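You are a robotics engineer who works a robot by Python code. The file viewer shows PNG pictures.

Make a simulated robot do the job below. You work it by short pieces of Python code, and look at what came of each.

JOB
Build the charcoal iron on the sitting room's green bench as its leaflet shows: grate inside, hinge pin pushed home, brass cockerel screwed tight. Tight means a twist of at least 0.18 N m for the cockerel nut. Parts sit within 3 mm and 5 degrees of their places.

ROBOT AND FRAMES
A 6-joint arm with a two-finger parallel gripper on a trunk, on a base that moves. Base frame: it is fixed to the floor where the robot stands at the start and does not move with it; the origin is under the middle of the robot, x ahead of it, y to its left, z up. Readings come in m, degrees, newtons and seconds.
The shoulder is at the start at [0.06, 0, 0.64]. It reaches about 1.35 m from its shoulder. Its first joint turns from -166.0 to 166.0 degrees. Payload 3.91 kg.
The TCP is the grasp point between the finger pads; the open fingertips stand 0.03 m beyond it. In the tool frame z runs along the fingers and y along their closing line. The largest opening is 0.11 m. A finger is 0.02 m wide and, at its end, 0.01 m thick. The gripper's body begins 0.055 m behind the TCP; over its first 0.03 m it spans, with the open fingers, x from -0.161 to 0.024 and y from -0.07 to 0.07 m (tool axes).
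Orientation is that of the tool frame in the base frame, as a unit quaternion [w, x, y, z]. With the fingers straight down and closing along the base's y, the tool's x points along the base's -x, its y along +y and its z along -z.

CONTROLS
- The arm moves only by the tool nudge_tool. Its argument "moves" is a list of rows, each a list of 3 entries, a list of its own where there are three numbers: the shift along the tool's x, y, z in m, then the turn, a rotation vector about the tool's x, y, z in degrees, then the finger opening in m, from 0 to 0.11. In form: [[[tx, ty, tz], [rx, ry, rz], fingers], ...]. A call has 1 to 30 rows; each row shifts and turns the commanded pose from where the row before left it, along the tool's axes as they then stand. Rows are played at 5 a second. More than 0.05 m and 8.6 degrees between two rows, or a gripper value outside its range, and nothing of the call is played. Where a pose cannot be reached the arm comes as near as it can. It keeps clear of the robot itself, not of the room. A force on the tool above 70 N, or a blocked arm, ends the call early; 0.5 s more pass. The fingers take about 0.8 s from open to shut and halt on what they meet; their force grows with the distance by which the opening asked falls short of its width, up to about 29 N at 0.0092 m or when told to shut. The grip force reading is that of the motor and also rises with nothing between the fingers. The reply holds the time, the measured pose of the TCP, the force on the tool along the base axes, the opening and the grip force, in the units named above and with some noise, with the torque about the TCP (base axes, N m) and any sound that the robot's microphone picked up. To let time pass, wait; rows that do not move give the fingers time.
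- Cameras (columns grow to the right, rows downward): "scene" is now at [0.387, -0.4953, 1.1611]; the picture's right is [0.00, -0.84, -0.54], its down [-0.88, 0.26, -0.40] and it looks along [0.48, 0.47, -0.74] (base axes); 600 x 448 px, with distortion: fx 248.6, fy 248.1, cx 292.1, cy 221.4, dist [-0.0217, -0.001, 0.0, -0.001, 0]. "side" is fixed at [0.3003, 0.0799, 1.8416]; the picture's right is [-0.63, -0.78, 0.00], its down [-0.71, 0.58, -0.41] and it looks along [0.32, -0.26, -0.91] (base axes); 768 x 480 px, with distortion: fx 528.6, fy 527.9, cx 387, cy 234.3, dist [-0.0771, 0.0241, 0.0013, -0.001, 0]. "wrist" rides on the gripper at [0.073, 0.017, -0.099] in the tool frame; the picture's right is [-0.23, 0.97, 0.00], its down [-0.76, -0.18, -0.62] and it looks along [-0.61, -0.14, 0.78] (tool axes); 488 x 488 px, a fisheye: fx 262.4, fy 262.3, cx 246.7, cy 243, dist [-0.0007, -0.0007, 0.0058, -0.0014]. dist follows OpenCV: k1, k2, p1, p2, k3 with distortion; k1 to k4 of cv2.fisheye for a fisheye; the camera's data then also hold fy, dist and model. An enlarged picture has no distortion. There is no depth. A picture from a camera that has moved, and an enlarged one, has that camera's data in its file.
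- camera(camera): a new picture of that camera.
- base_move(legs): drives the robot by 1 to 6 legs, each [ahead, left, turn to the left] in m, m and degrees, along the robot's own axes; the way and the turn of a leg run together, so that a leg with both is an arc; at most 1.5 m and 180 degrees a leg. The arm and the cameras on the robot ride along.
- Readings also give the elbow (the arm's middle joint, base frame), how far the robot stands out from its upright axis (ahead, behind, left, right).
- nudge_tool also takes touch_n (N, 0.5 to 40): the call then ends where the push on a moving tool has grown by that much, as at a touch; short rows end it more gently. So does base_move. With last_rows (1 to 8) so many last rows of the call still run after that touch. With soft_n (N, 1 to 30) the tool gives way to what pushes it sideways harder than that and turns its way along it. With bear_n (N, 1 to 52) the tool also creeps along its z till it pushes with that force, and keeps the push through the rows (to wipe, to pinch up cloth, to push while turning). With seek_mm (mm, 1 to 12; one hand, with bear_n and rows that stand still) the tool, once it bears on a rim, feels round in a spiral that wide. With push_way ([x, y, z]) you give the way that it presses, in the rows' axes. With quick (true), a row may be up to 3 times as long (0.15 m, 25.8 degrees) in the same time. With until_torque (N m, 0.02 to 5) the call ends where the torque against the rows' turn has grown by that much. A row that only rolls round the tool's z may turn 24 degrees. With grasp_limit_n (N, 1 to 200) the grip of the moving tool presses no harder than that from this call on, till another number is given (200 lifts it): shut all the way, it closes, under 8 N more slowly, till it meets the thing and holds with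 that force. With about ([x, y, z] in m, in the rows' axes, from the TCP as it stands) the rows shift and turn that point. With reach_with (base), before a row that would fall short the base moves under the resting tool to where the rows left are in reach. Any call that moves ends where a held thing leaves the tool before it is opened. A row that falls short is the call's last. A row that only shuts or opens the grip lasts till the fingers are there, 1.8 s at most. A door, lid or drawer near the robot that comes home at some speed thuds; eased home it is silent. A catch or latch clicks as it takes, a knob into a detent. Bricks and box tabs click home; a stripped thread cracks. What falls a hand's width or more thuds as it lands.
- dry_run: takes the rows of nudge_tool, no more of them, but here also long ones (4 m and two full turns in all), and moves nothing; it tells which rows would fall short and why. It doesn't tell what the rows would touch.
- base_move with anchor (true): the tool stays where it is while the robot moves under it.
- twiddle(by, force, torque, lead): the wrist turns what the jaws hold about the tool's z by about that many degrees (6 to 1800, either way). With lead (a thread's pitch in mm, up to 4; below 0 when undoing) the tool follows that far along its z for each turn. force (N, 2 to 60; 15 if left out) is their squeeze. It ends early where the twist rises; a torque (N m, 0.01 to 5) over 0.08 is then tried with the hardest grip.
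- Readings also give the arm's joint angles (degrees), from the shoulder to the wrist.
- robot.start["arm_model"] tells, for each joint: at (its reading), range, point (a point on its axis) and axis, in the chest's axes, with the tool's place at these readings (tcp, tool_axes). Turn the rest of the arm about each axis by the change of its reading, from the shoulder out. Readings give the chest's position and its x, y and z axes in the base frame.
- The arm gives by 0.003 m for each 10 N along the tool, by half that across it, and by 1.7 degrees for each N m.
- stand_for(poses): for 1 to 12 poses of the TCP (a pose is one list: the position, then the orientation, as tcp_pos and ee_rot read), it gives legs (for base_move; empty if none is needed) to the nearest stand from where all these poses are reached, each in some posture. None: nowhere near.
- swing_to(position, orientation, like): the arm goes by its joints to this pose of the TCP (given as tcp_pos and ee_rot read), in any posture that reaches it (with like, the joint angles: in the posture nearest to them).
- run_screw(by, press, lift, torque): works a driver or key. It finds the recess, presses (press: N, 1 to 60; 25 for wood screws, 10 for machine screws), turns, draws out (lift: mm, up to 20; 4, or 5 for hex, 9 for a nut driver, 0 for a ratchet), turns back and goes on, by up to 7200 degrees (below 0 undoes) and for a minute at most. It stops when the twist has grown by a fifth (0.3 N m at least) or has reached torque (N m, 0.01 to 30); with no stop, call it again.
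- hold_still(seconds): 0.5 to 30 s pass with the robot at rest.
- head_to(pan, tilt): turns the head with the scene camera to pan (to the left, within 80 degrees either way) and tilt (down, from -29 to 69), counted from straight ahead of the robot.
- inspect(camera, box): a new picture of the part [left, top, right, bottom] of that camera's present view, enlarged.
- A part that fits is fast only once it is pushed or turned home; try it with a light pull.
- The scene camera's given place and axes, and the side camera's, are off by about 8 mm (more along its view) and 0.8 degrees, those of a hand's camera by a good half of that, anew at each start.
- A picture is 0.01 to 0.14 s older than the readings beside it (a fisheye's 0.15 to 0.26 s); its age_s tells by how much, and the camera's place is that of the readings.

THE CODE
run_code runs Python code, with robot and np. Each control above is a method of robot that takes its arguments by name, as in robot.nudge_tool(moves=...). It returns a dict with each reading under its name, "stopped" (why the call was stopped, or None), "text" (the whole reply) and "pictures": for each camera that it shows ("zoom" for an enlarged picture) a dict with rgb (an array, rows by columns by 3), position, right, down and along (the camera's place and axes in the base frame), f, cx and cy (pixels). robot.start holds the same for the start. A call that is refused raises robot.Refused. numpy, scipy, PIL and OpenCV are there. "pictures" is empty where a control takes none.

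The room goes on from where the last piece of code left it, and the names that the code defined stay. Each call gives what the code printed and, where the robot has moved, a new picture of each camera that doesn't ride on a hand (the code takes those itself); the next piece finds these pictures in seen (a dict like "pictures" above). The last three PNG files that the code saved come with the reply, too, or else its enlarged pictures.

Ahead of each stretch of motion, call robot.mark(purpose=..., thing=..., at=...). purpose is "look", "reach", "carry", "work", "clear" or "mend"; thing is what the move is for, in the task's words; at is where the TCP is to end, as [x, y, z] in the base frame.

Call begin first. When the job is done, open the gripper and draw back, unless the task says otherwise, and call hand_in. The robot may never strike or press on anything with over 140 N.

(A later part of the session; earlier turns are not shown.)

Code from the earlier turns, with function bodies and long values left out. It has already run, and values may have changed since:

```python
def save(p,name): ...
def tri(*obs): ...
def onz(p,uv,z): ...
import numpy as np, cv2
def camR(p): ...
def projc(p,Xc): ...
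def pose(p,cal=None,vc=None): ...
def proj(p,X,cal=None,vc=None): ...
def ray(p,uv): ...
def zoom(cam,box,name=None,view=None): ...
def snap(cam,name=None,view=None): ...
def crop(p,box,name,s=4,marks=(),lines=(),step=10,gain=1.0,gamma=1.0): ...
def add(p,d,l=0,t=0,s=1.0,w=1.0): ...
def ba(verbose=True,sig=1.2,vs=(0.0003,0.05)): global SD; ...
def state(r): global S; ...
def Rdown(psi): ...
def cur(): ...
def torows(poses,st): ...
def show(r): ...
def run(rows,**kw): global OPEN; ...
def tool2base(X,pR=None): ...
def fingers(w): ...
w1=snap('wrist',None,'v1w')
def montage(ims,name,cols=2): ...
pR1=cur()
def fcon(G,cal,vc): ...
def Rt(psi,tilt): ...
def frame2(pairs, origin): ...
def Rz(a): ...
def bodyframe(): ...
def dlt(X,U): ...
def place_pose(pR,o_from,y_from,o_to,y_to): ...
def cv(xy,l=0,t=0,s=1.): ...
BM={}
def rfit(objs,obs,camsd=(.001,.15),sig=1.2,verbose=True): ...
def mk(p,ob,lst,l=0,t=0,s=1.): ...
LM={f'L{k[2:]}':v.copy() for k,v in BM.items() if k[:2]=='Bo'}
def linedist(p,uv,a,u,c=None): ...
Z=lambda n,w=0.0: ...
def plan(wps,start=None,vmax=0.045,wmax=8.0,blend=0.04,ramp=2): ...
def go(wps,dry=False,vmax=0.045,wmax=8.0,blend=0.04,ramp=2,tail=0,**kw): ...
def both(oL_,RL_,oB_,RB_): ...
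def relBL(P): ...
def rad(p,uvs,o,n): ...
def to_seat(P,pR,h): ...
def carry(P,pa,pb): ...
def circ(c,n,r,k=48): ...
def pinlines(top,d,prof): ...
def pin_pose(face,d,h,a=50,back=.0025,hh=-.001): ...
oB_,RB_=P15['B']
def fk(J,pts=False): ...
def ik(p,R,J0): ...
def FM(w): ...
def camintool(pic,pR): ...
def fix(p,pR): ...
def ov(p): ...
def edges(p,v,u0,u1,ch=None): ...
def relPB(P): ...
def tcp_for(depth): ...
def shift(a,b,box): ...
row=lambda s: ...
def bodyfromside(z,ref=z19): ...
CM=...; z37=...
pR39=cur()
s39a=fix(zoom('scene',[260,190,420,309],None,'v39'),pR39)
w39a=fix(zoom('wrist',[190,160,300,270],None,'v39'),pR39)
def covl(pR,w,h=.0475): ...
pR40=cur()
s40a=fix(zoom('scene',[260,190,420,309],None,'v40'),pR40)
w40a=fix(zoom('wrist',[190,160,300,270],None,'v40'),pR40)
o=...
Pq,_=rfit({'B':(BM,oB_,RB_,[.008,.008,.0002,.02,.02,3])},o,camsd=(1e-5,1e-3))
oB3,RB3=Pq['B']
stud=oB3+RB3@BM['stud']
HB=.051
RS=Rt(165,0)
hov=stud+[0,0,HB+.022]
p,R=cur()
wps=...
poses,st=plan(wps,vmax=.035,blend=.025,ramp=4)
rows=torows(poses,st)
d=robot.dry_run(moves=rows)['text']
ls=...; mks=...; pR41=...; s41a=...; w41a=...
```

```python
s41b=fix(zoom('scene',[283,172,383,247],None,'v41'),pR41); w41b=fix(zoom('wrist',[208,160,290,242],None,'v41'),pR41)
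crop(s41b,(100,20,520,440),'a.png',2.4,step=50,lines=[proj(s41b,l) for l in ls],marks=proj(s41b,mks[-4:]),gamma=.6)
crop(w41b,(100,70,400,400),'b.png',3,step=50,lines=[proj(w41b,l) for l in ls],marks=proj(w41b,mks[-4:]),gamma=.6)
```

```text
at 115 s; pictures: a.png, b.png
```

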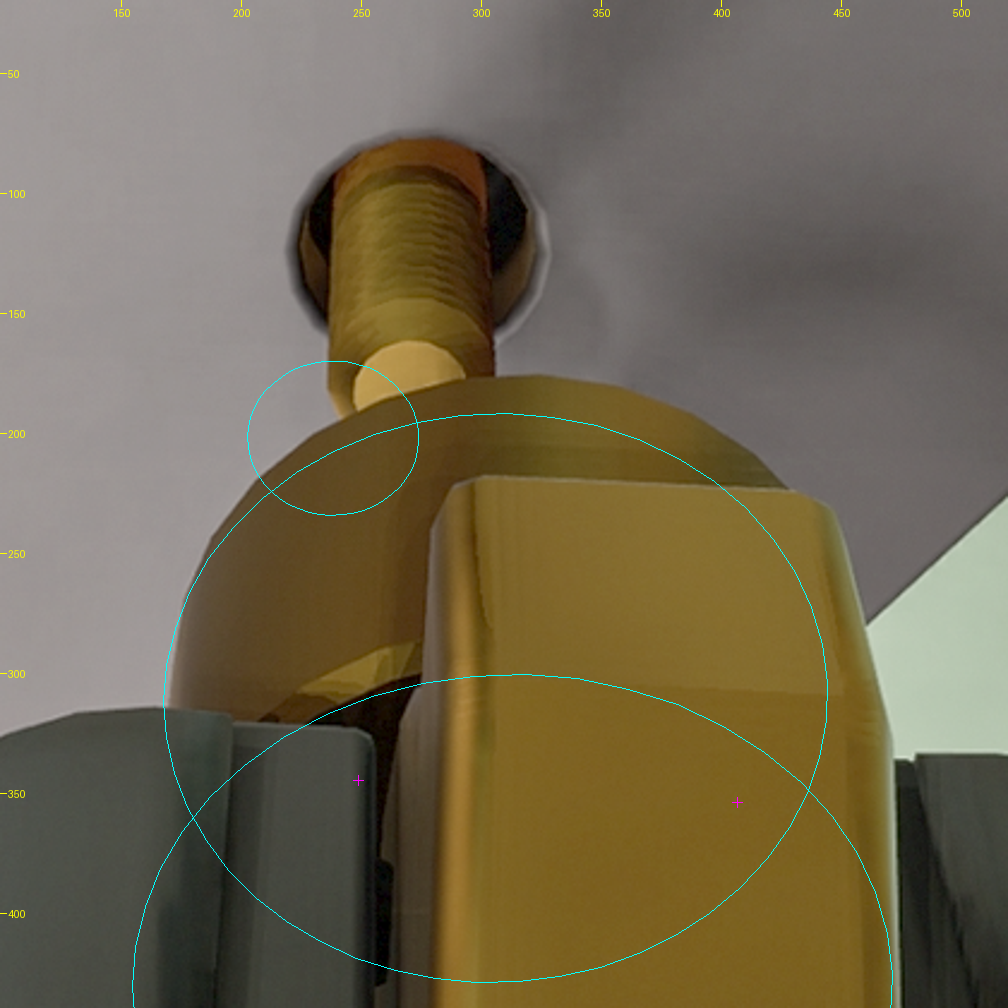

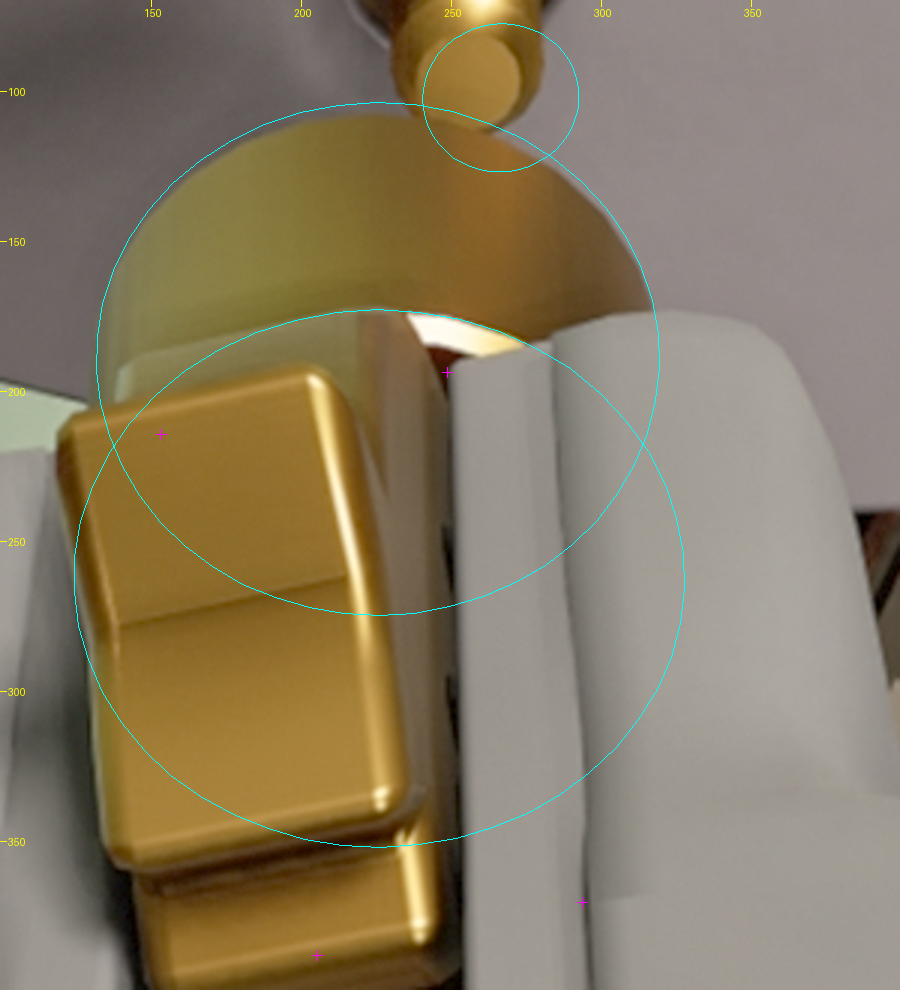

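```python
o41=mk(s41b,'B',{'stud':(409,391)},100,20,2.4)+mk(s41b,'C',{'base':(513,660)},100,20,2.4)+mk(s41b,'F',{'Fmp':(374,730)},100,20,2.4)+mk(s41a,'B',{'lL0':(821,450),'lLn1':(594,308),'lLn2':(290,238)},s=2)
o41+=mk(w41b,'B',{'stud':(468,83)},100,70,3)+mk(w41b,'C',{'base':(380,370)},100,70,3)+mk(w41b,'F',{'Fpp':(454,364)},100,70,3)+mk(w41a,'B',{'lL0':(394,617),'lLf1':(464,434),'lLf2':(640,216),'lPf':(963,600)},s=2.2)
P41,C41=rfit({'B':(BM,oB3,RB3,[.003,.003,.003,.2,.2,.4]),'C':(CM,tool2base([0,0,HB],pR41)[0],pR41[1]@np.diag([1,-1,-1.]),[.001]*3+[.1]*3),'F':(FM(S['width']),*pR41,[.0001]*3+[.03]*3)},o41,camsd=(.0007,.2),sig=1.5)
st2=P41['B'][0]+P41['B'][1]@BM['stud']; e=st2-P41['C'][0]; print('stud top - nut base',e*1000,'nut in tool',pR41[1].T@(P41['C'][0]-pR41[0])*1000)
```

```text
worst [(3.1, 'wristT', 'stud'), (2.5, 'sceneT', 'lL0'), (2.0, 'sceneT', 'lLn1'), (1.8, 'wristT', 'lLf2'), (1.7, 'wristT', 'base')] rms 1.63
B d mm [ 0.36  1.93 -1.59] deg [ 0.14  0.04 -0.1 ] sd [0.67 0.2  0.58] [0.17 0.19 0.24]
C d mm [-0.27  0.22  0.09] deg [-0.  0. -0.] sd [0.18 0.16 0.28] [0.1 0.1 0.1]
F d mm [-0.01  0.    0.02] deg [-0.  0.  0.] sd [0.1 0.1 0.1] [0.03 0.03 0.03]
('sceneT', 'v41T') [ 1.18 -0.28 -0.28] [-0.36 -0.13  0.06]
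('wristT', 'v41T') [-0.38  0.05 -0.49] [ 0.16  0.02 -0.09]
stud top - nut base [ -0.0713  -3.2948 -20.6949] nut in tool [-0.3204 -0.1412 50.9106]
at 115 s; pictures: none, as the robot has not moved
```

```python
p,R=cur(); RS=Rt(165,0); pS=p+e; pS[:2]+=((R-RS)@np.array([0,0,HB]))[:2]
robot.mark(purpose='carry',thing='brass cockerel',at=[float(v) for v in pS])
r=go([(pS+[0,0,.010],RS,0),(pS+[0,0,-.014],RS,0)],vmax=.003,blend=.002,ramp=0,tail=2,touch_n=3); pR42=cur(); print((pR42[0]-pS)*1000)
def lookfit(v,pR,gam=.7):
    a=fix(zoom('scene',[170,60,500,306],None,v),pR); b=fix(zoom('wrist',[130,70,360,300],None,v),pR); bp=np.array([BM[n] for n in BM if n[0]=='l' or n=='stud'])@P41['B'][1].T+P41['B'][0]
    crop(a,(0,0,600,448),'a.png',2,step=50,marks=proj(a,bp),gamma=gam); crop(b,(0,0,488,488),'b.png',2.2,step=50,marks=proj(b,bp),gamma=gam); return a,b
s42a,w42a=lookfit('v42',pR42)
```

```text
t 117.4 tcp [0.629  0.0954 0.902 ] z [ 0.004  -0.0005 -1.    ] psi 164.94 F [0.4, 3.5, -2.4] T [0.13, -0.01, -0.03] w 0.0075 g 29.2 J [-9.5, -0.9, 0.0, 108.7, -0.1, 71.7, -155.4] stop stopped in row 9: the force on the tool changed by as much as was asked; the commanded pose now lies on the row's line, as far along as the tool got
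  | joints allow a turn about the tool's z of: [320.0, -10.0] | stopped in row 9: the force on the tool changed by as much as was asked; the commanded pose now lies on the row's line, as far along as the tool got
[-0.4142 -1.1174 -1.7051]
at 117 s; pictures: scene, side, a.png, b.png
```

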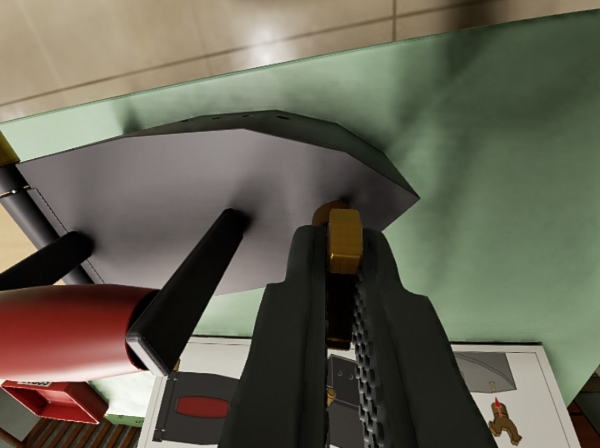

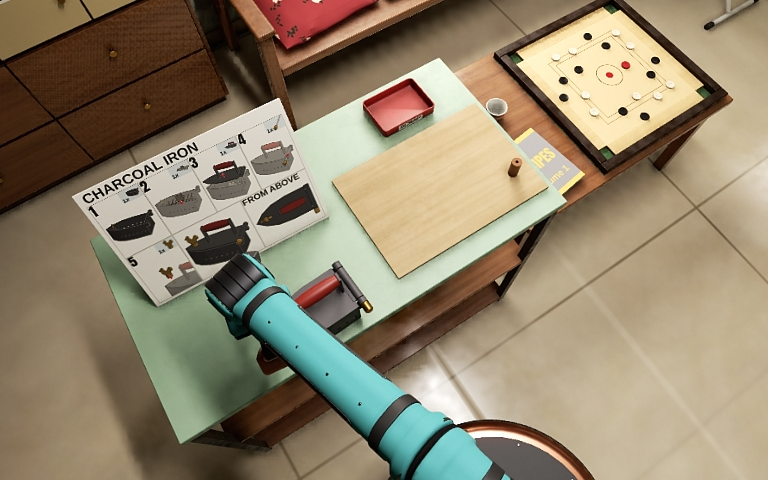

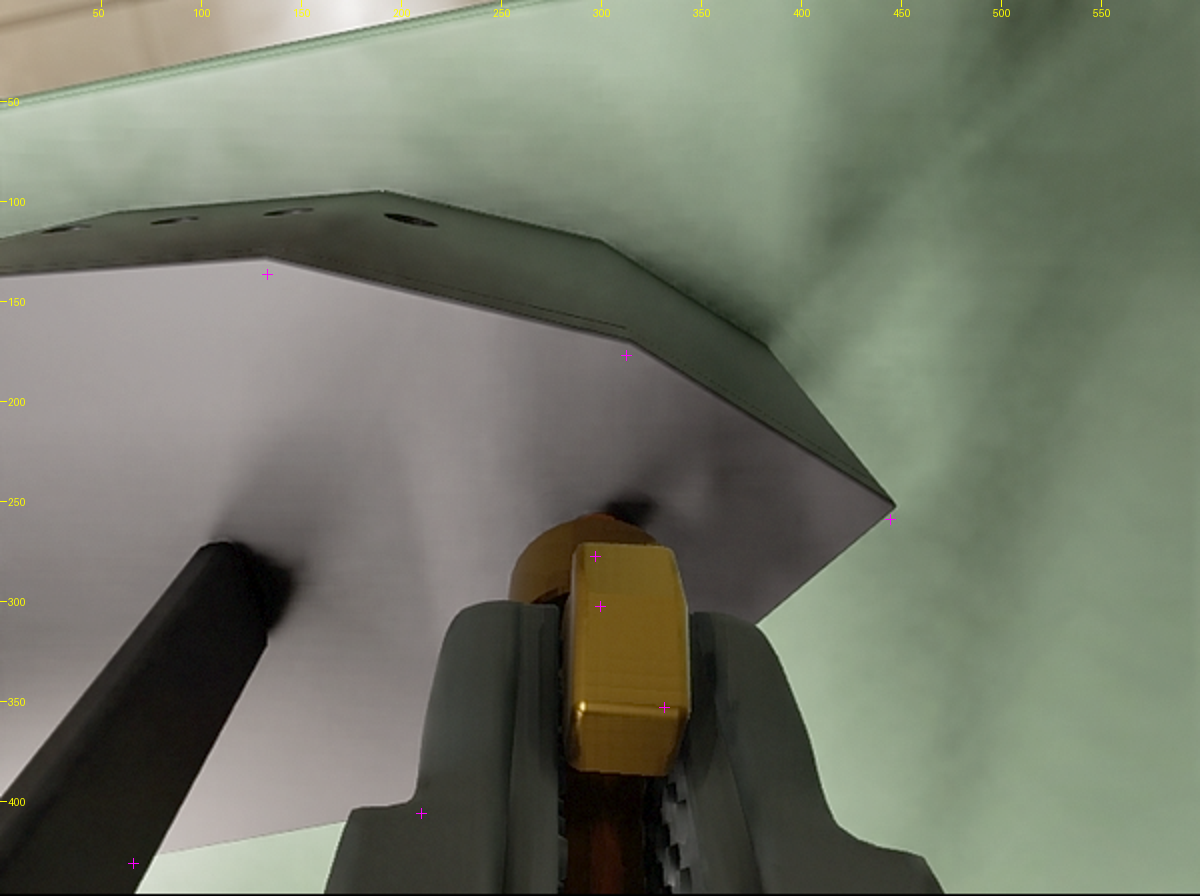

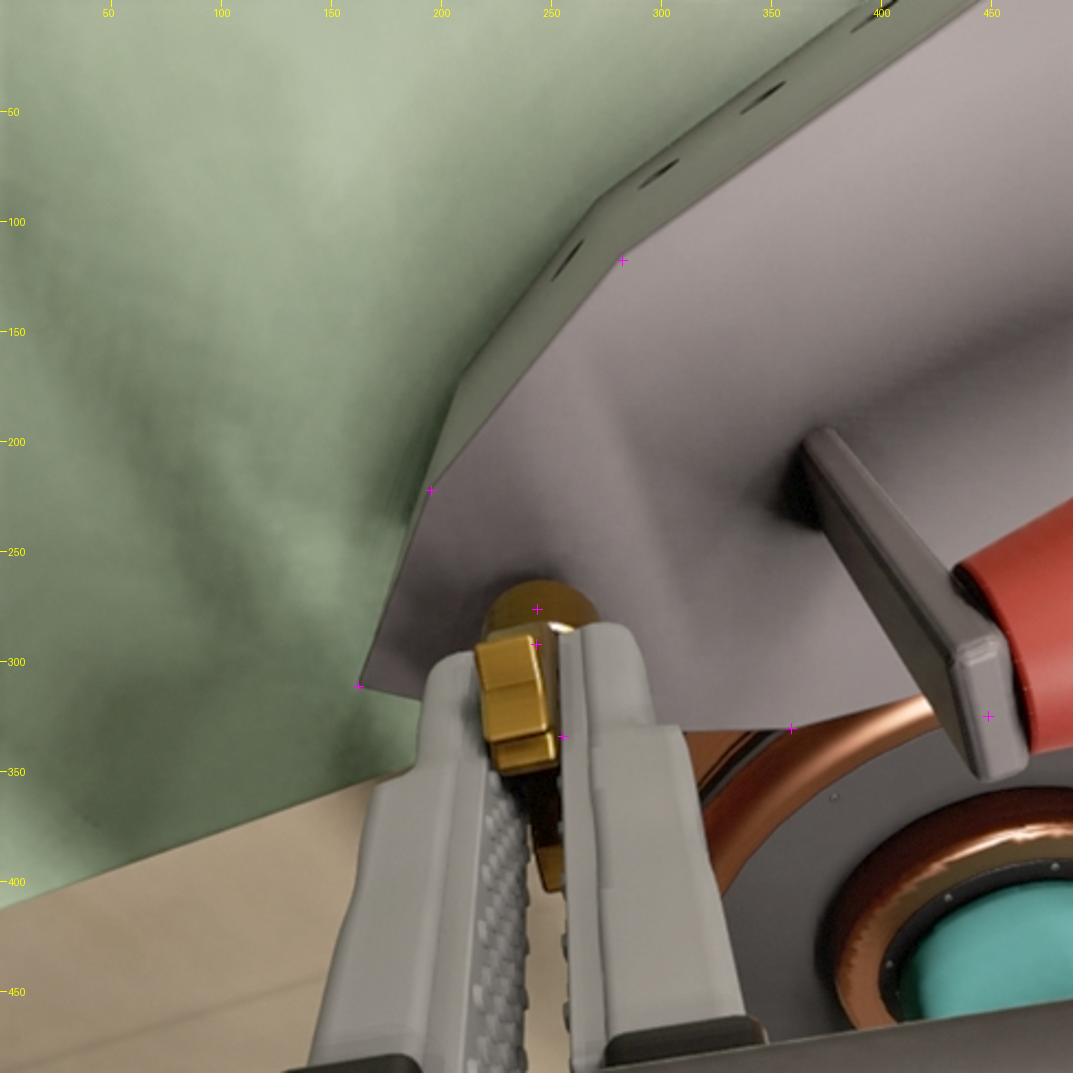

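```python
p,R=cur()
robot.mark(purpose='work',thing='brass cockerel',at=[float(v) for v in p-[0,0,.011]])
d=R.T@np.array([0,.0006,-.0006])
rows=[[[float(v) for v in d],[0,0,6],0.0]]+[[[0,0,0],[0,0,a],0.0] for a in(14,20,20,20,20,20,20,20,14,6)]+Z(2)
r=run(rows,bear_n=2,until_torque=0.12); pR43=cur(); print((pR43[0]-p)*1000)
s43a,w43a=lookfit('v43',pR43)
```

```text
t 120.5 tcp [0.628  0.0956 0.8942] z [ 0.002  -0.0003 -1.    ] psi -15.29 F [0.1, 3.3, 4.0] T [-0.02, 0.07, 0.03] w 0.0075 g 29.0 J [-9.5, -0.6, 0.0, 109.2, 0.0, 71.1, 24.7] stop None
  | mean force: [1.35, 3.25, 1.57] | joints allow a turn about the tool's z of: [140.0, -190.0]
[-1.   0.2 -7.8]
at 121 s; pictures: scene, side, a.png, b.png
```

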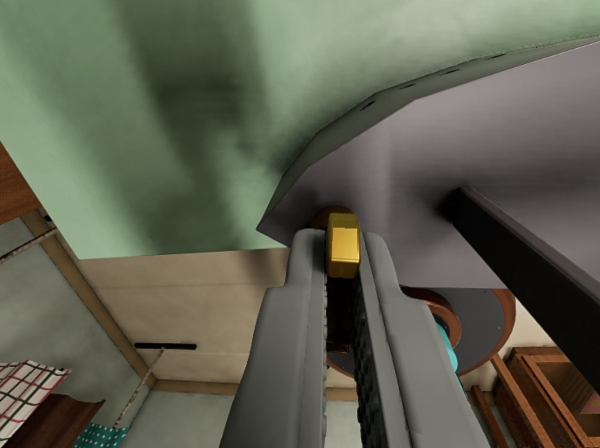

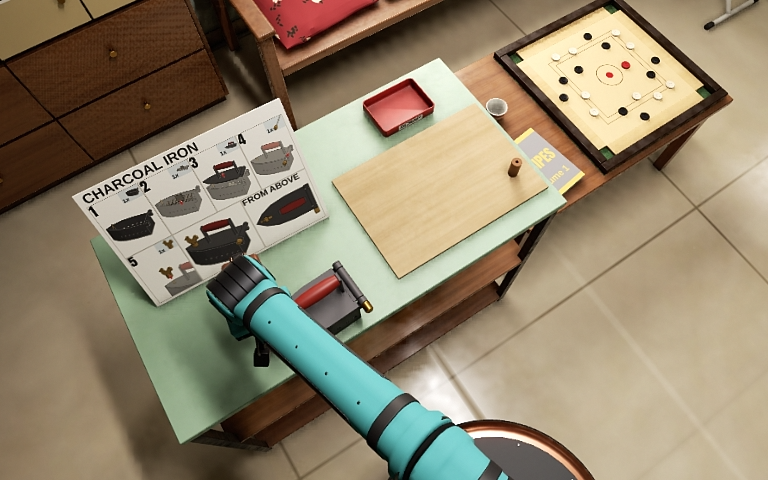

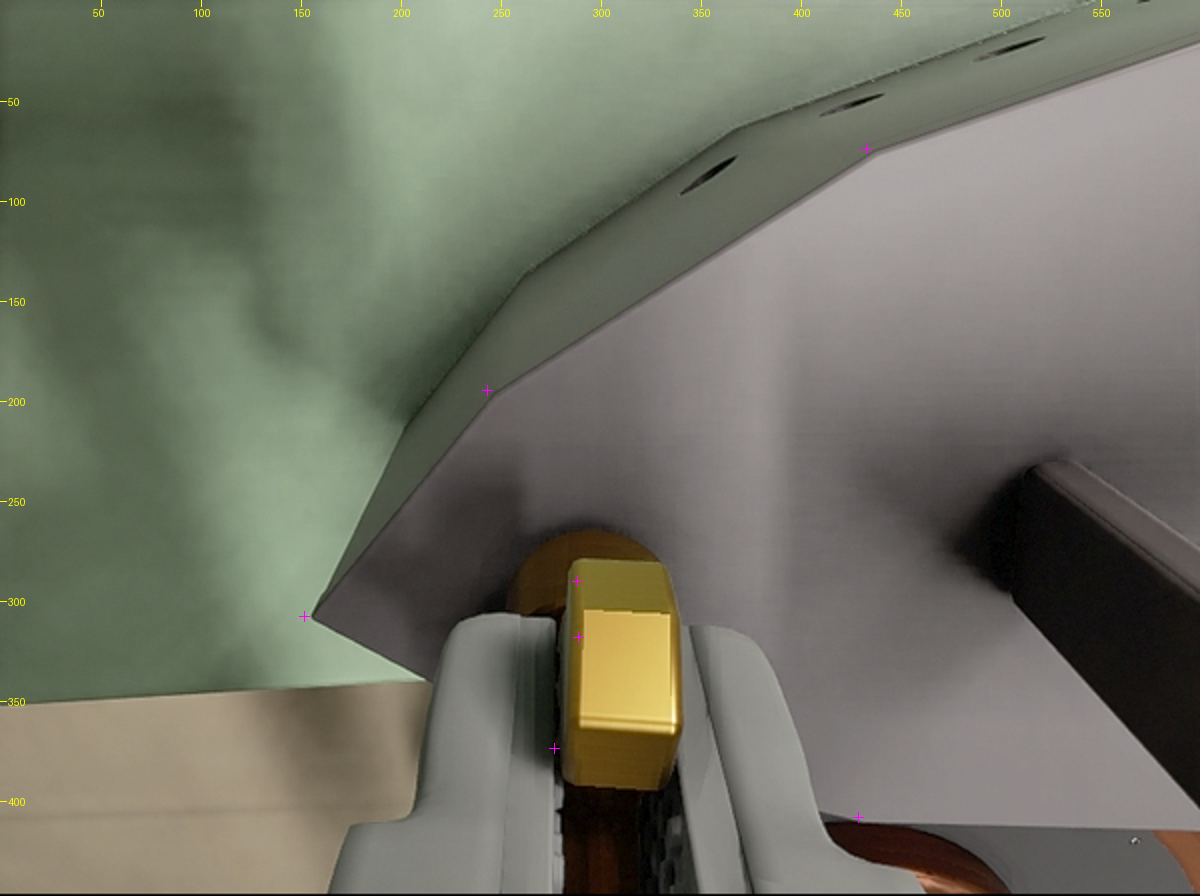

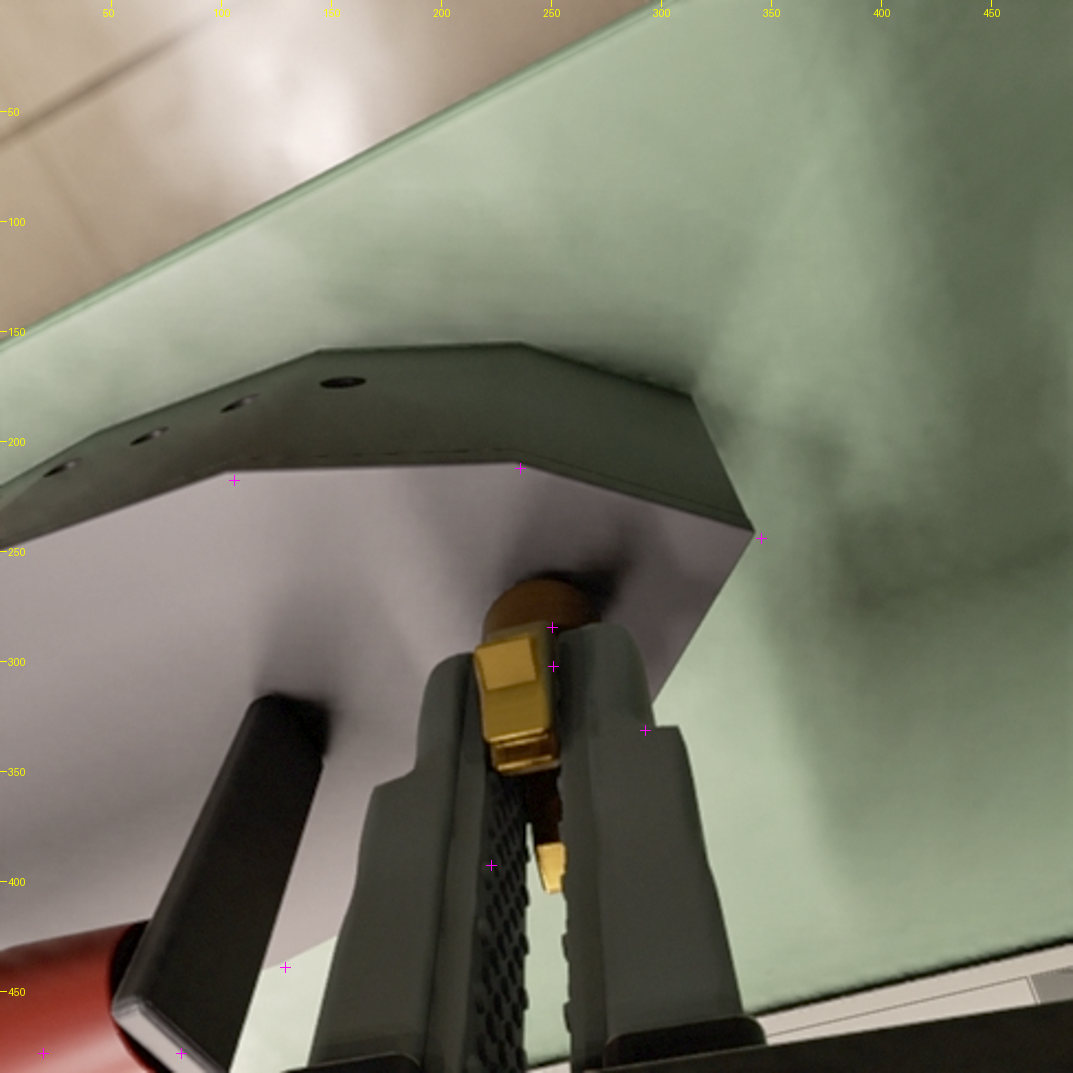

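```python
def gapfit(a,b,pR,sa,wb,quiet=False):
    o=mk(a,'B',{k:v for k,v in sa.items() if k[0]=='l'},s=2)+mk(a,'F',{k:v for k,v in sa.items() if k[0]=='F'},s=2)+mk(b,'B',{k:v for k,v in wb.items() if k[0]=='l'},s=2.2)+mk(b,'F',{k:v for k,v in wb.items() if k[0]=='F'},s=2.2)
    P,C=rfit({'B':(BM,*P41['B'],[.003,.003,.003,.2,.2,1]),'F':(FM(.0075),*pR,[.0001]*3+[.03]*3)},o,camsd=(.0007,.2),verbose=not quiet)
    h=P['B'][0]+P['B'][1]@np.array([.1577,0,.0053]); t=pR[1].T@(h-pR[0]); print('stud foot in tool mm',t*1000,'gap',t[2]*1000-50.9); return P
_=gapfit(s42a,w42a,pR42,{'lL0':(896,506),'lLn1':(629,341),'lLn2':(267,258),'Fmp':(559,606)},{'lL0':(358,685),'lLf1':(429,488),'lLf2':(620,258),'lPf':(991,712),'Fpp':(560,630)})
P43=gapfit(s43a,w43a,pR43,{'lL0':(311,617),'lLf1':(494,396),'lLf2':(875,153),'lLn2':(866,823),'Fmp':(555,619)},{'lL0':(756,532),'lLn1':(518,463),'lLn2':(228,471),'Fpp':(560,630)})
# finger thickness profile from the first side picture of the open hand / wrist picture at full opening
f=fix(w1,pR1); fw=zoom('wrist',[150,180,350,380],None,'v43'); fw=fix(fw,pR43)
L=[tool2base([[.0098,y,z] for z in(.03,.0,-.045)],pR43) for y in(.0145,.0195,.0245)]+[tool2base([[.0098,y,z] for y in(.005,.03)],pR43) for z in(.013,0,-.02,-.03)]
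crop(fw,(100,0,488,400),'a.png',2.5,lines=[proj(fw,l) for l in L],step=50,gamma=.5)
```

```text
worst [(0.8, 'wristT', 'Fpp'), (0.7, 'sceneT', 'lLn2'), (0.7, 'wristT', 'lLf1'), (0.7, 'wristT', 'lLf2'), (0.6, 'sceneT', 'Fmp')] rms 0.57
B d mm [-0.02  0.17  0.12] deg [0.06 0.   0.15] sd [0.69 0.26 0.65] [0.17 0.19 0.24]
F d mm [-0.01  0.   -0.01] deg [ 0.  0. -0.] sd [0.1 0.1 0.1] [0.03 0.03 0.03]
('sceneT', 'v42T') [ 0.94 -0.46  0.19] [-0.03 -0.14  0.02]
('wristT', 'v42T') [-0.5   0.34  0.08] [-0.02  0.12 -0.03]
stud foot in tool mm [-0.943  -1.3896 62.1081] gap 11.208095044123091
worst [(1.2, 'sceneT', 'lL0'), (1.1, 'wristT', 'lLn1'), (1.0, 'sceneT', 'lLn2'), (1.0, 'wristT', 'lLn2'), (0.8, 'sceneT', 'lLf1')] rms 0.8
B d mm [-0.89 -0.64  0.2 ] deg [-0.05  0.05 -0.1 ] sd [0.66 0.26 0.69] [0.19 0.19 0.22]
F d mm [-0.    0.01 -0.  ] deg [0. 0. 0.] sd [0.1 0.1 0.1] [0.03 0.03 0.03]
('sceneT', 'v43T') [-0.13 -0.1  -0.09] [ 0.05 -0.04 -0.06]
('wristT', 'v43T') [ 0.36 -0.35  0.18] [-0.08 -0.08  0.07]
stud foot in tool mm [-0.2416  0.6184 54.5653] gap 3.665283099449688
at 121 s; pictures: a.png
```

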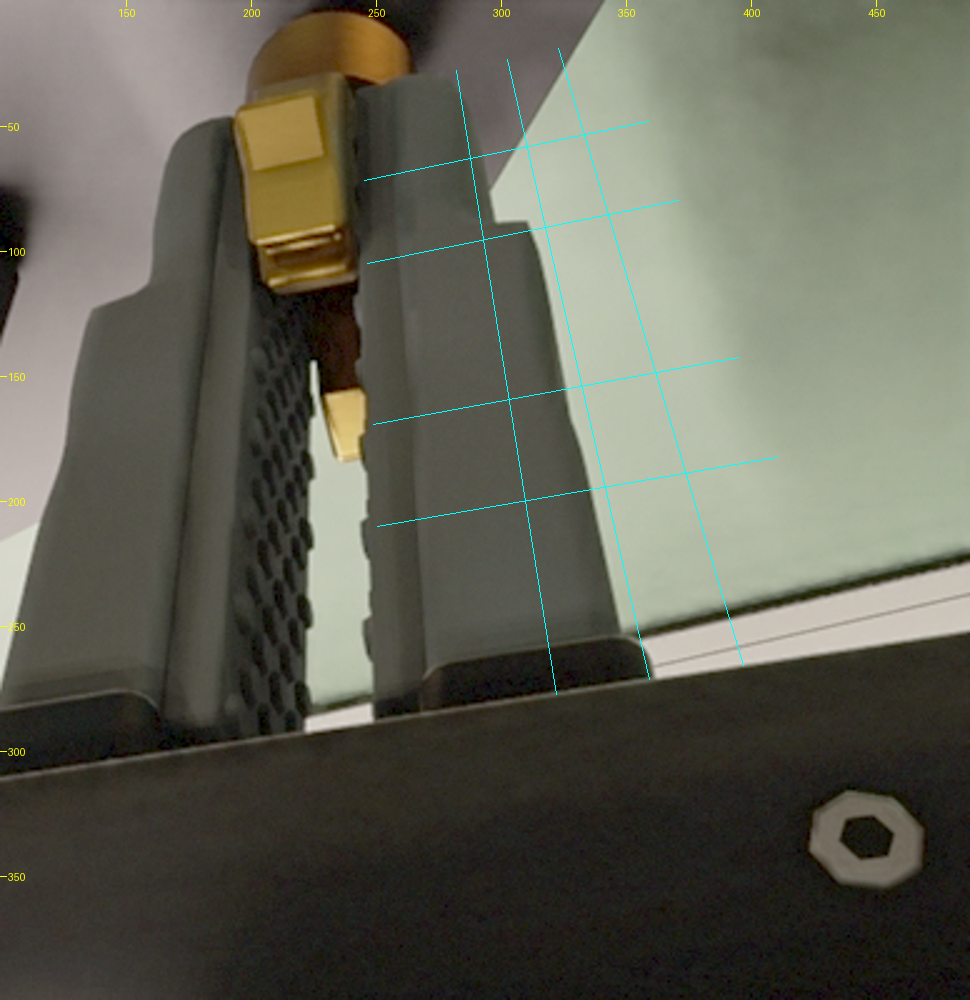

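```python
def back(ang=180,dxyz=(0,0,0)):
    p,R=cur(); n=int(np.ceil(ang/23)); d=[float(v) for v in R.T@np.array(dxyz,float)]
    rows=Z(1,.053)+[[d if i==0 else [0,0,0],[0,0,-ang/n],.053] for i in range(n)]+Z(1,.053)+Z(1)
    return run(rows)
def stroke(steps,lead=.001,tq=.12):
    rows=[[[0,0,lead*a/360],[0,0,a],0.0] for a in steps]+Z(2)
    return run(rows,until_torque=tq)
r=back(180,(.0002,.0006,.0007))
w44=fix(zoom('wrist',[130,70,360,300],None,'v44'),cur())
if not r['stopped'] and S['width']<.009:
    r=stroke([12,22,22,22,22,22,22,22,14]); pR45=cur()
    s45a,w45a=lookfit('v45',pR45)
crop(w44,(100,150,400,450),'c.png',2.2,step=50,gamma=.7)
```

```text
t 124.0 tcp [0.6287 0.0947 0.8953] z [ 0.006  -0.0008 -1.    ] psi 165.05 F [1.7, 1.8, 0.2] T [0.03, -0.12, -0.03] w 0.0075 g 29.3 J [-9.6, -0.7, 0.0, 109.4, -0.2, 70.9, -155.5] stop None
  | mean force: [0.52, 0.6, -0.04] | joints allow a turn about the tool's z of: [320.0, -10.0]
t 126.4 tcp [0.6295 0.0948 0.8939] z [-0.0015  0.0042 -1.    ] psi -15.06 F [-4.2, 1.2, 0.4] T [0.01, 0.33, 0.05] w 0.0075 g 28.8 J [-9.4, -0.5, 0.0, 109.3, 0.3, 71.2, 24.3] stop None
  | mean force: [-2.06, 0.26, 0.0] | joints allow a turn about the tool's z of: [140.0, -190.0]
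at 126 s; pictures: scene, side, a.png, b.png, c.png
```

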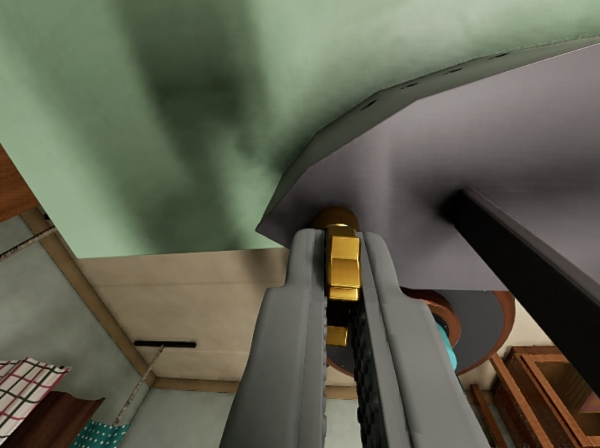

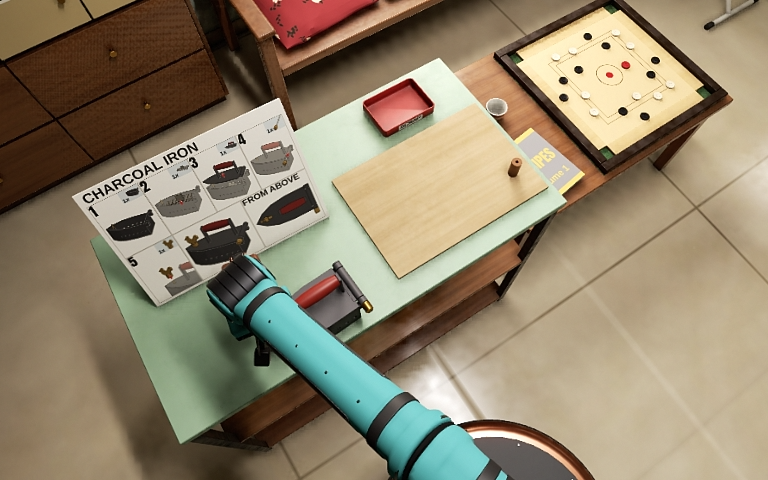

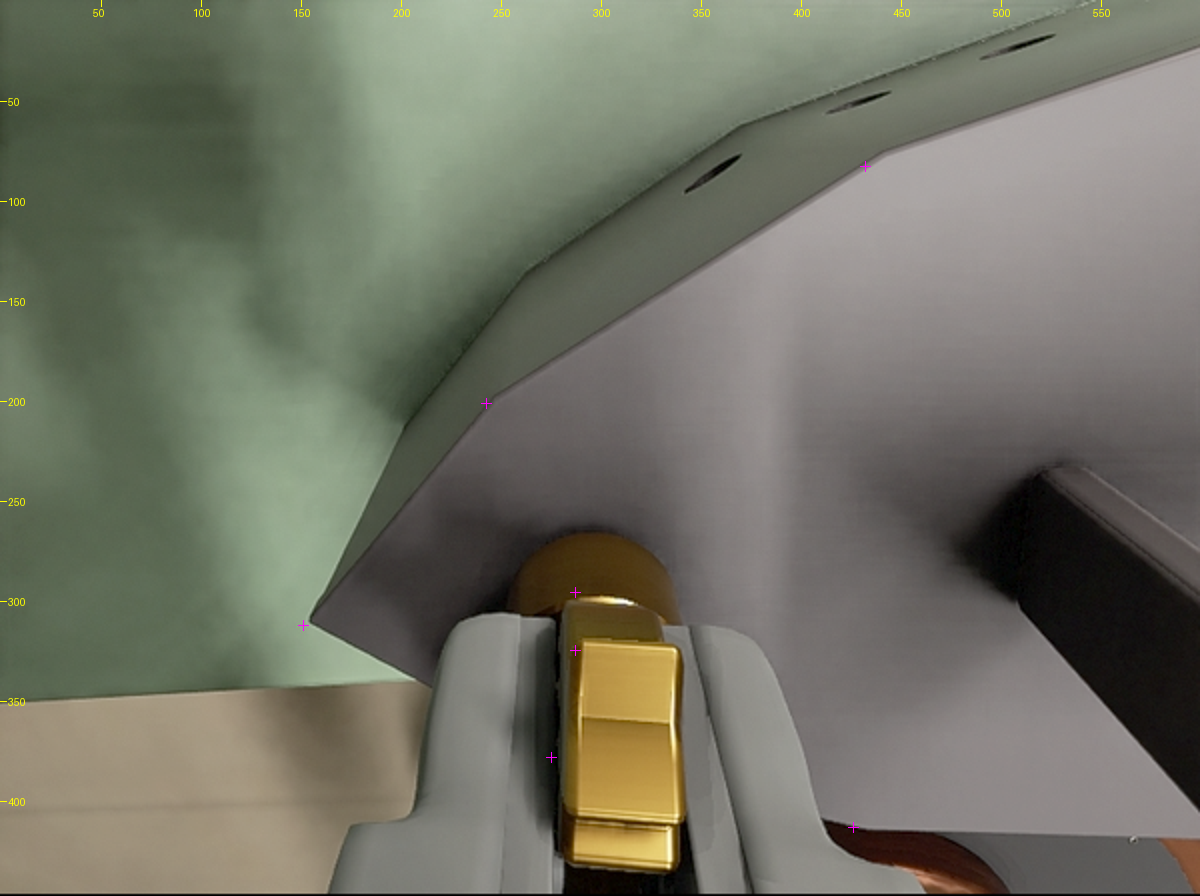

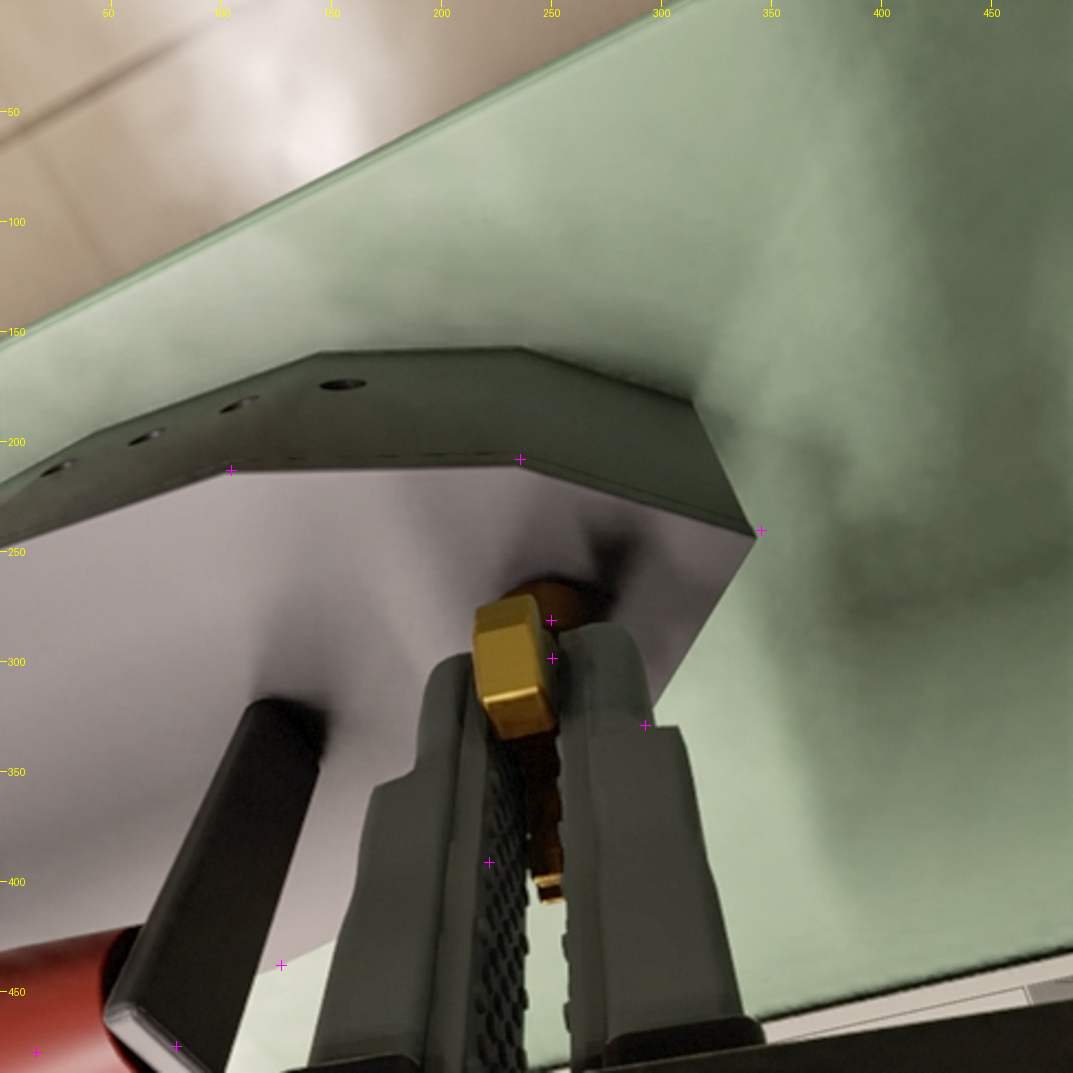

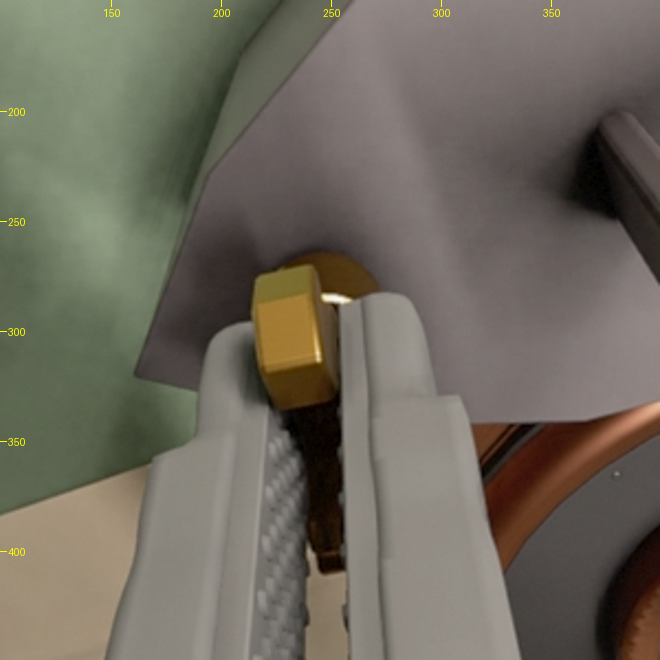

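```python
P45=gapfit(s45a,w45a,pR45,{'lL0':(309,621),'lLf1':(495,397),'lLf2':(883,152),'Fmp':(555,619)},{'lL0':(758,538),'lLn1':(519,467),'lLn2':(226,473),'Fpp':(560,630)})
def nutrow(p,u0,u1,v0,v1):
    a=p['rgb'][v0:v1,u0:u1].astype(float).mean(1); g=a[:,0]-a[:,2]; d=np.diff(g); k=np.argmax(d); w=np.clip(d[max(k-2,0):k+3],0,None); return v0+.5+(np.arange(max(k-2,0),k+3)[:len(w)]@w)/w.sum()
print([round(nutrow(f,290,300,250,280),2) for f in(s43a,s45a)],[round(nutrow(f,247,252,255,272),2) for f in(w43a,w45a)])
```

```text
worst [(1.3, 'wristT', 'lLn2'), (1.2, 'wristT', 'lLn1'), (0.7, 'sceneT', 'lLf1'), (0.7, 'sceneT', 'lLf2'), (0.4, 'sceneT', 'lL0')] rms 0.76
B d mm [ 0.37 -1.27  0.92] deg [ 0.03 -0.   -0.19] sd [0.71 0.27 0.73] [0.19 0.2  0.24]
F d mm [-0.01  0.01 -0.  ] deg [ 0.  0. -0.] sd [0.1 0.1 0.1] [0.03 0.03 0.03]
('sceneT', 'v45T') [-0.04 -0.06 -0.02] [-0.01  0.01 -0.09]
('wristT', 'v45T') [ 0.39 -0.37  0.06] [-0.08 -0.08  0.08]
stud foot in tool mm [-0.4626  0.5754 53.3146] gap 2.4146323814006863
[np.float64(278.38), np.float64(266.3)] [np.float64(263.62), np.float64(264.96)]
at 126 s; pictures: none, as the robot has not moved
```

```python
for k in range(2):
    r=back(180,(-.0001,0,.0004) if k==0 else (0,0,0))
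    if r['stopped'] or S['width']>.009: break
    r=stroke([12,22,22,22,22,22,22,22,14],lead=.0015)
    if r['stopped']: break
pR46=cur(); s46a,w46a=lookfit('v46',pR46)
print([round(nutrow(f,290,300,255,273),2) for f in(s43a,s45a,s46a)],[round(nutrow(f,247,252,255,272),2) for f in(w43a,w45a,w46a)])
```

```text
t 129.9 tcp [0.6289 0.0953 0.8955] z [ 0. -0. -1.] psi 165.18 F [-2.6, 0.8, 2.2] T [-0.03, 0.07, 0.01] w 0.0075 g 28.5 J [-9.5, -0.5, 0.0, 109.2, 0.0, 71.1, -155.6] stop None
  | mean force: [-0.65, -0.01, 0.28] | joints allow a turn about the tool's z of: [320.0, -10.0]
t 132.2 tcp [0.6288 0.0961 0.8938] z [-0.002   0.0003 -1.    ] psi -15.06 F [-2.7, 0.1, -0.3] T [0.06, 0.16, 0.04] w 0.0075 g 29.2 J [-9.5, -0.5, 0.0, 109.2, 0.1, 71.2, 24.6] stop None
  | mean force: [-3.37, -0.54, 1.2] | joints allow a turn about the tool's z of: [140.0, -190.0]
t 136.2 tcp [0.6292 0.0957 0.8952] z [ 0.0037 -0.0025 -1.    ] psi 165.18 F [0.7, -0.1, -0.9] T [0.0, -0.04, -0.03] w 0.0075 g 29.5 J [-9.6, -0.5, 0.0, 109.3, -0.2, 71.0, -155.5] stop None
  | mean force: [-0.03, -0.36, 0.34] | joints allow a turn about the tool's z of: [320.0, -10.0]
t 138.6 tcp [0.6286 0.0969 0.8934] z [ 0.0003  0.002  -1.    ] psi -15.17 F [-3.3, -0.5, 0.2] T [0.04, 0.18, 0.05] w 0.0075 g 28.7 J [-9.5, -0.5, 0.0, 109.4, 0.1, 71.1, 24.6] stop None
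  | mean force: [-3.66, -0.2, 2.51] | joints allow a turn about the tool's z of: [140.0, -190.0]
[np.float64(264.67), np.float64(266.3), np.float64(262.53)] [np.float64(263.62), np.float64(264.96), np.float64(266.6)]
at 139 s; pictures: scene, side, a.png, b.png
```

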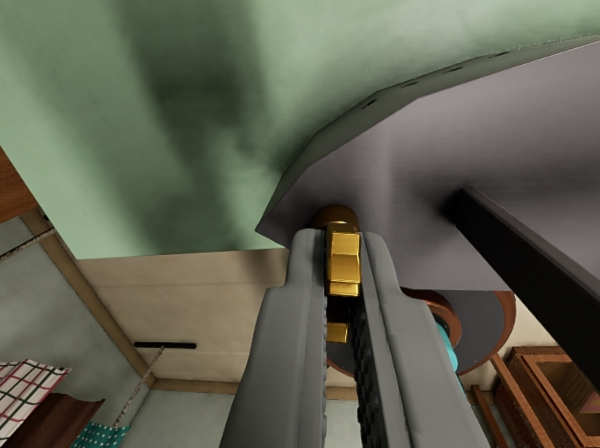

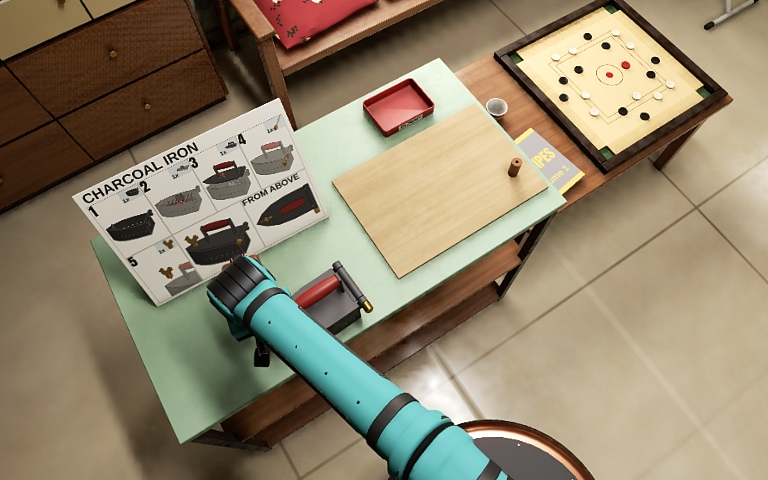

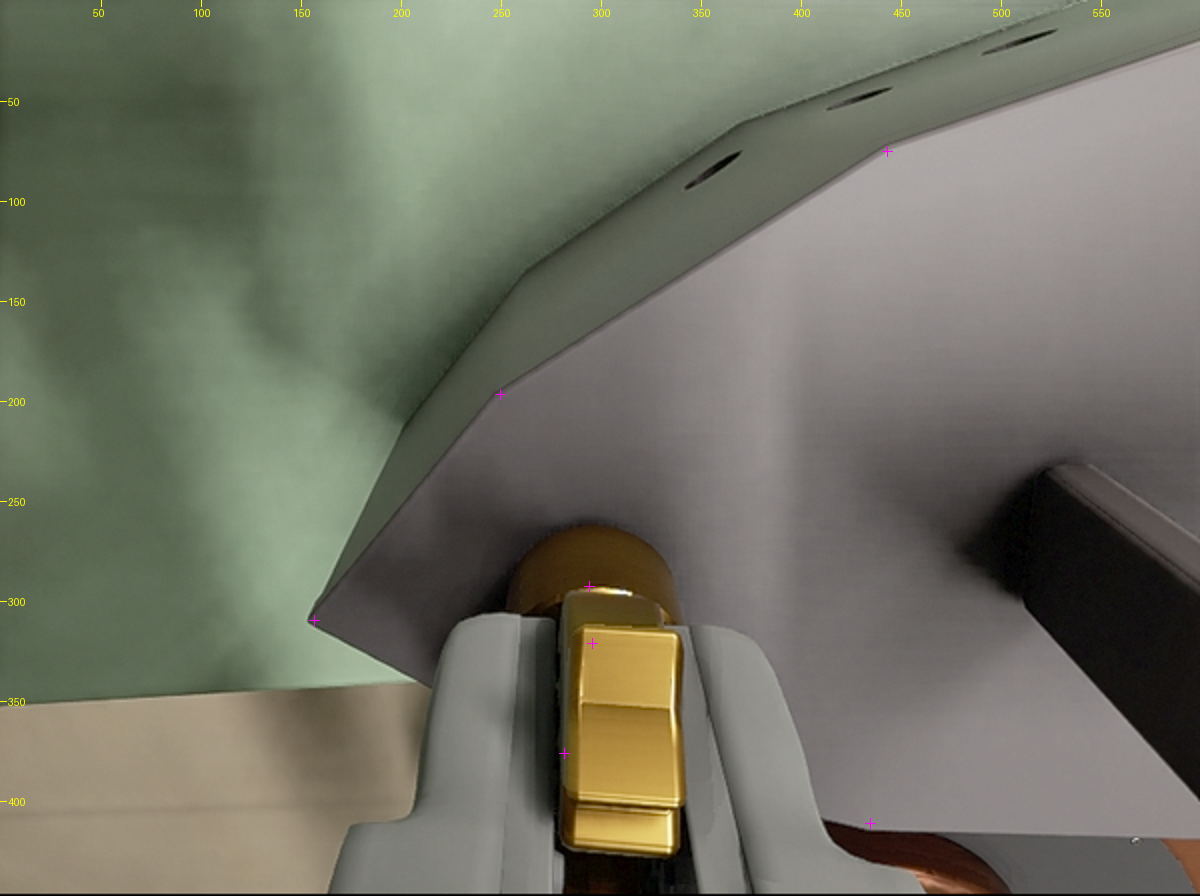

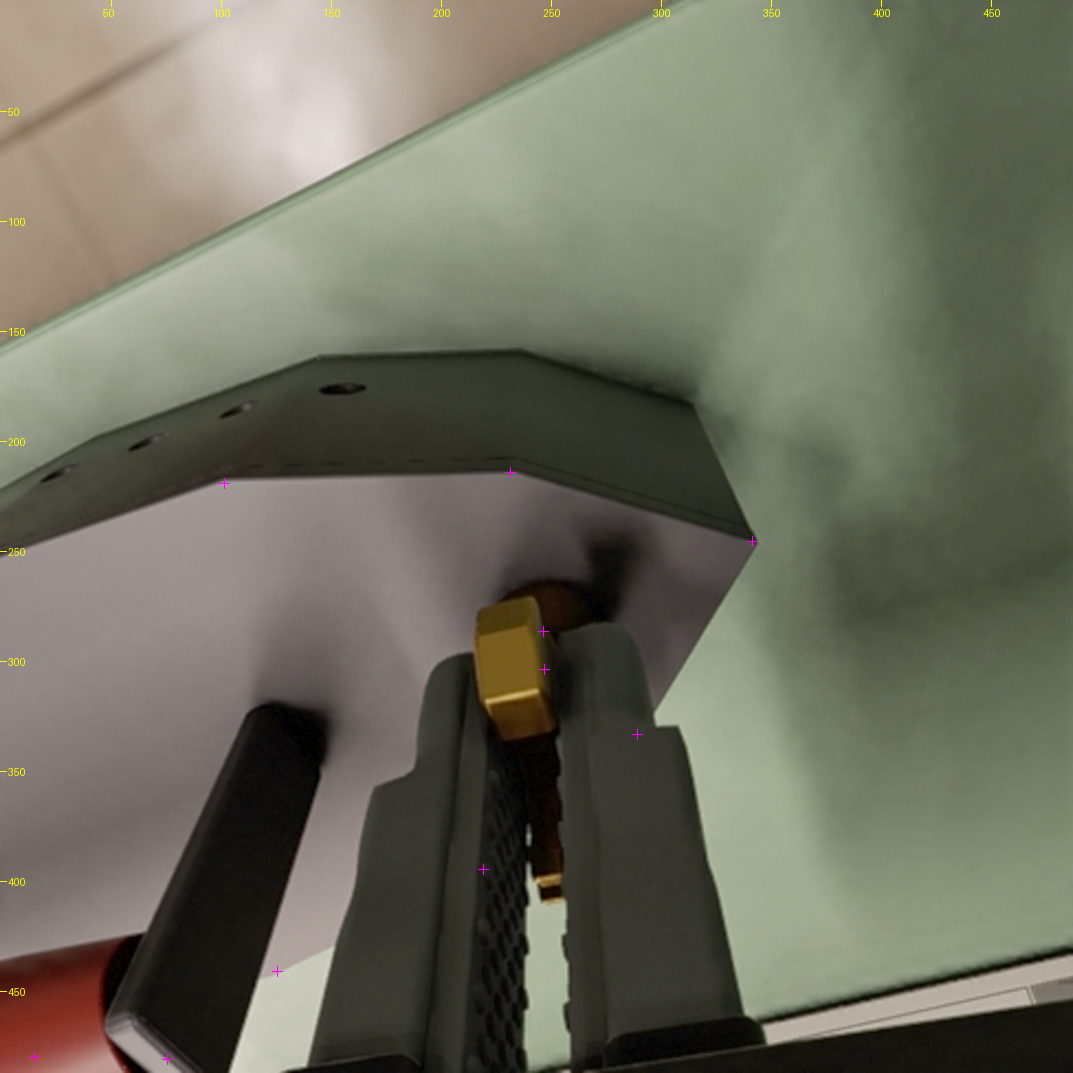

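```python
def nutz(s_,w_):
    up=-(nutrow(s_,290,300,255,273)-264.67)/4.45; dn_=(nutrow(w_,247,252,255,274)-263.62)/2.9
    dx,dz=np.linalg.solve([[-.81,.59],[-.89,-.45]],[up,dn_]); return round(dx,2),round(50.9+dz,2)
P46=gapfit(s46a,w46a,pR46,{'lL0':(307,620),'lLf1':(496,393),'lLf2':(885,146),'Fmp':(555,619)},{'lL0':(759,542),'lLn1':(518,472),'lLn2':(225,480),'Fpp':(560,630)},quiet=True)
print(nutz(s43a,w43a),nutz(s45a,w45a),nutz(s46a,w46a))
```

```text
stud foot in tool mm [-1.0342  0.4883 52.7593] gap 1.859281209966987
(np.float64(-0.0), np.float64(50.9)) (np.float64(-0.12), np.float64(50.11)) (np.float64(-0.92), np.float64(50.45))
at 139 s; pictures: none, as the robot has not moved
```

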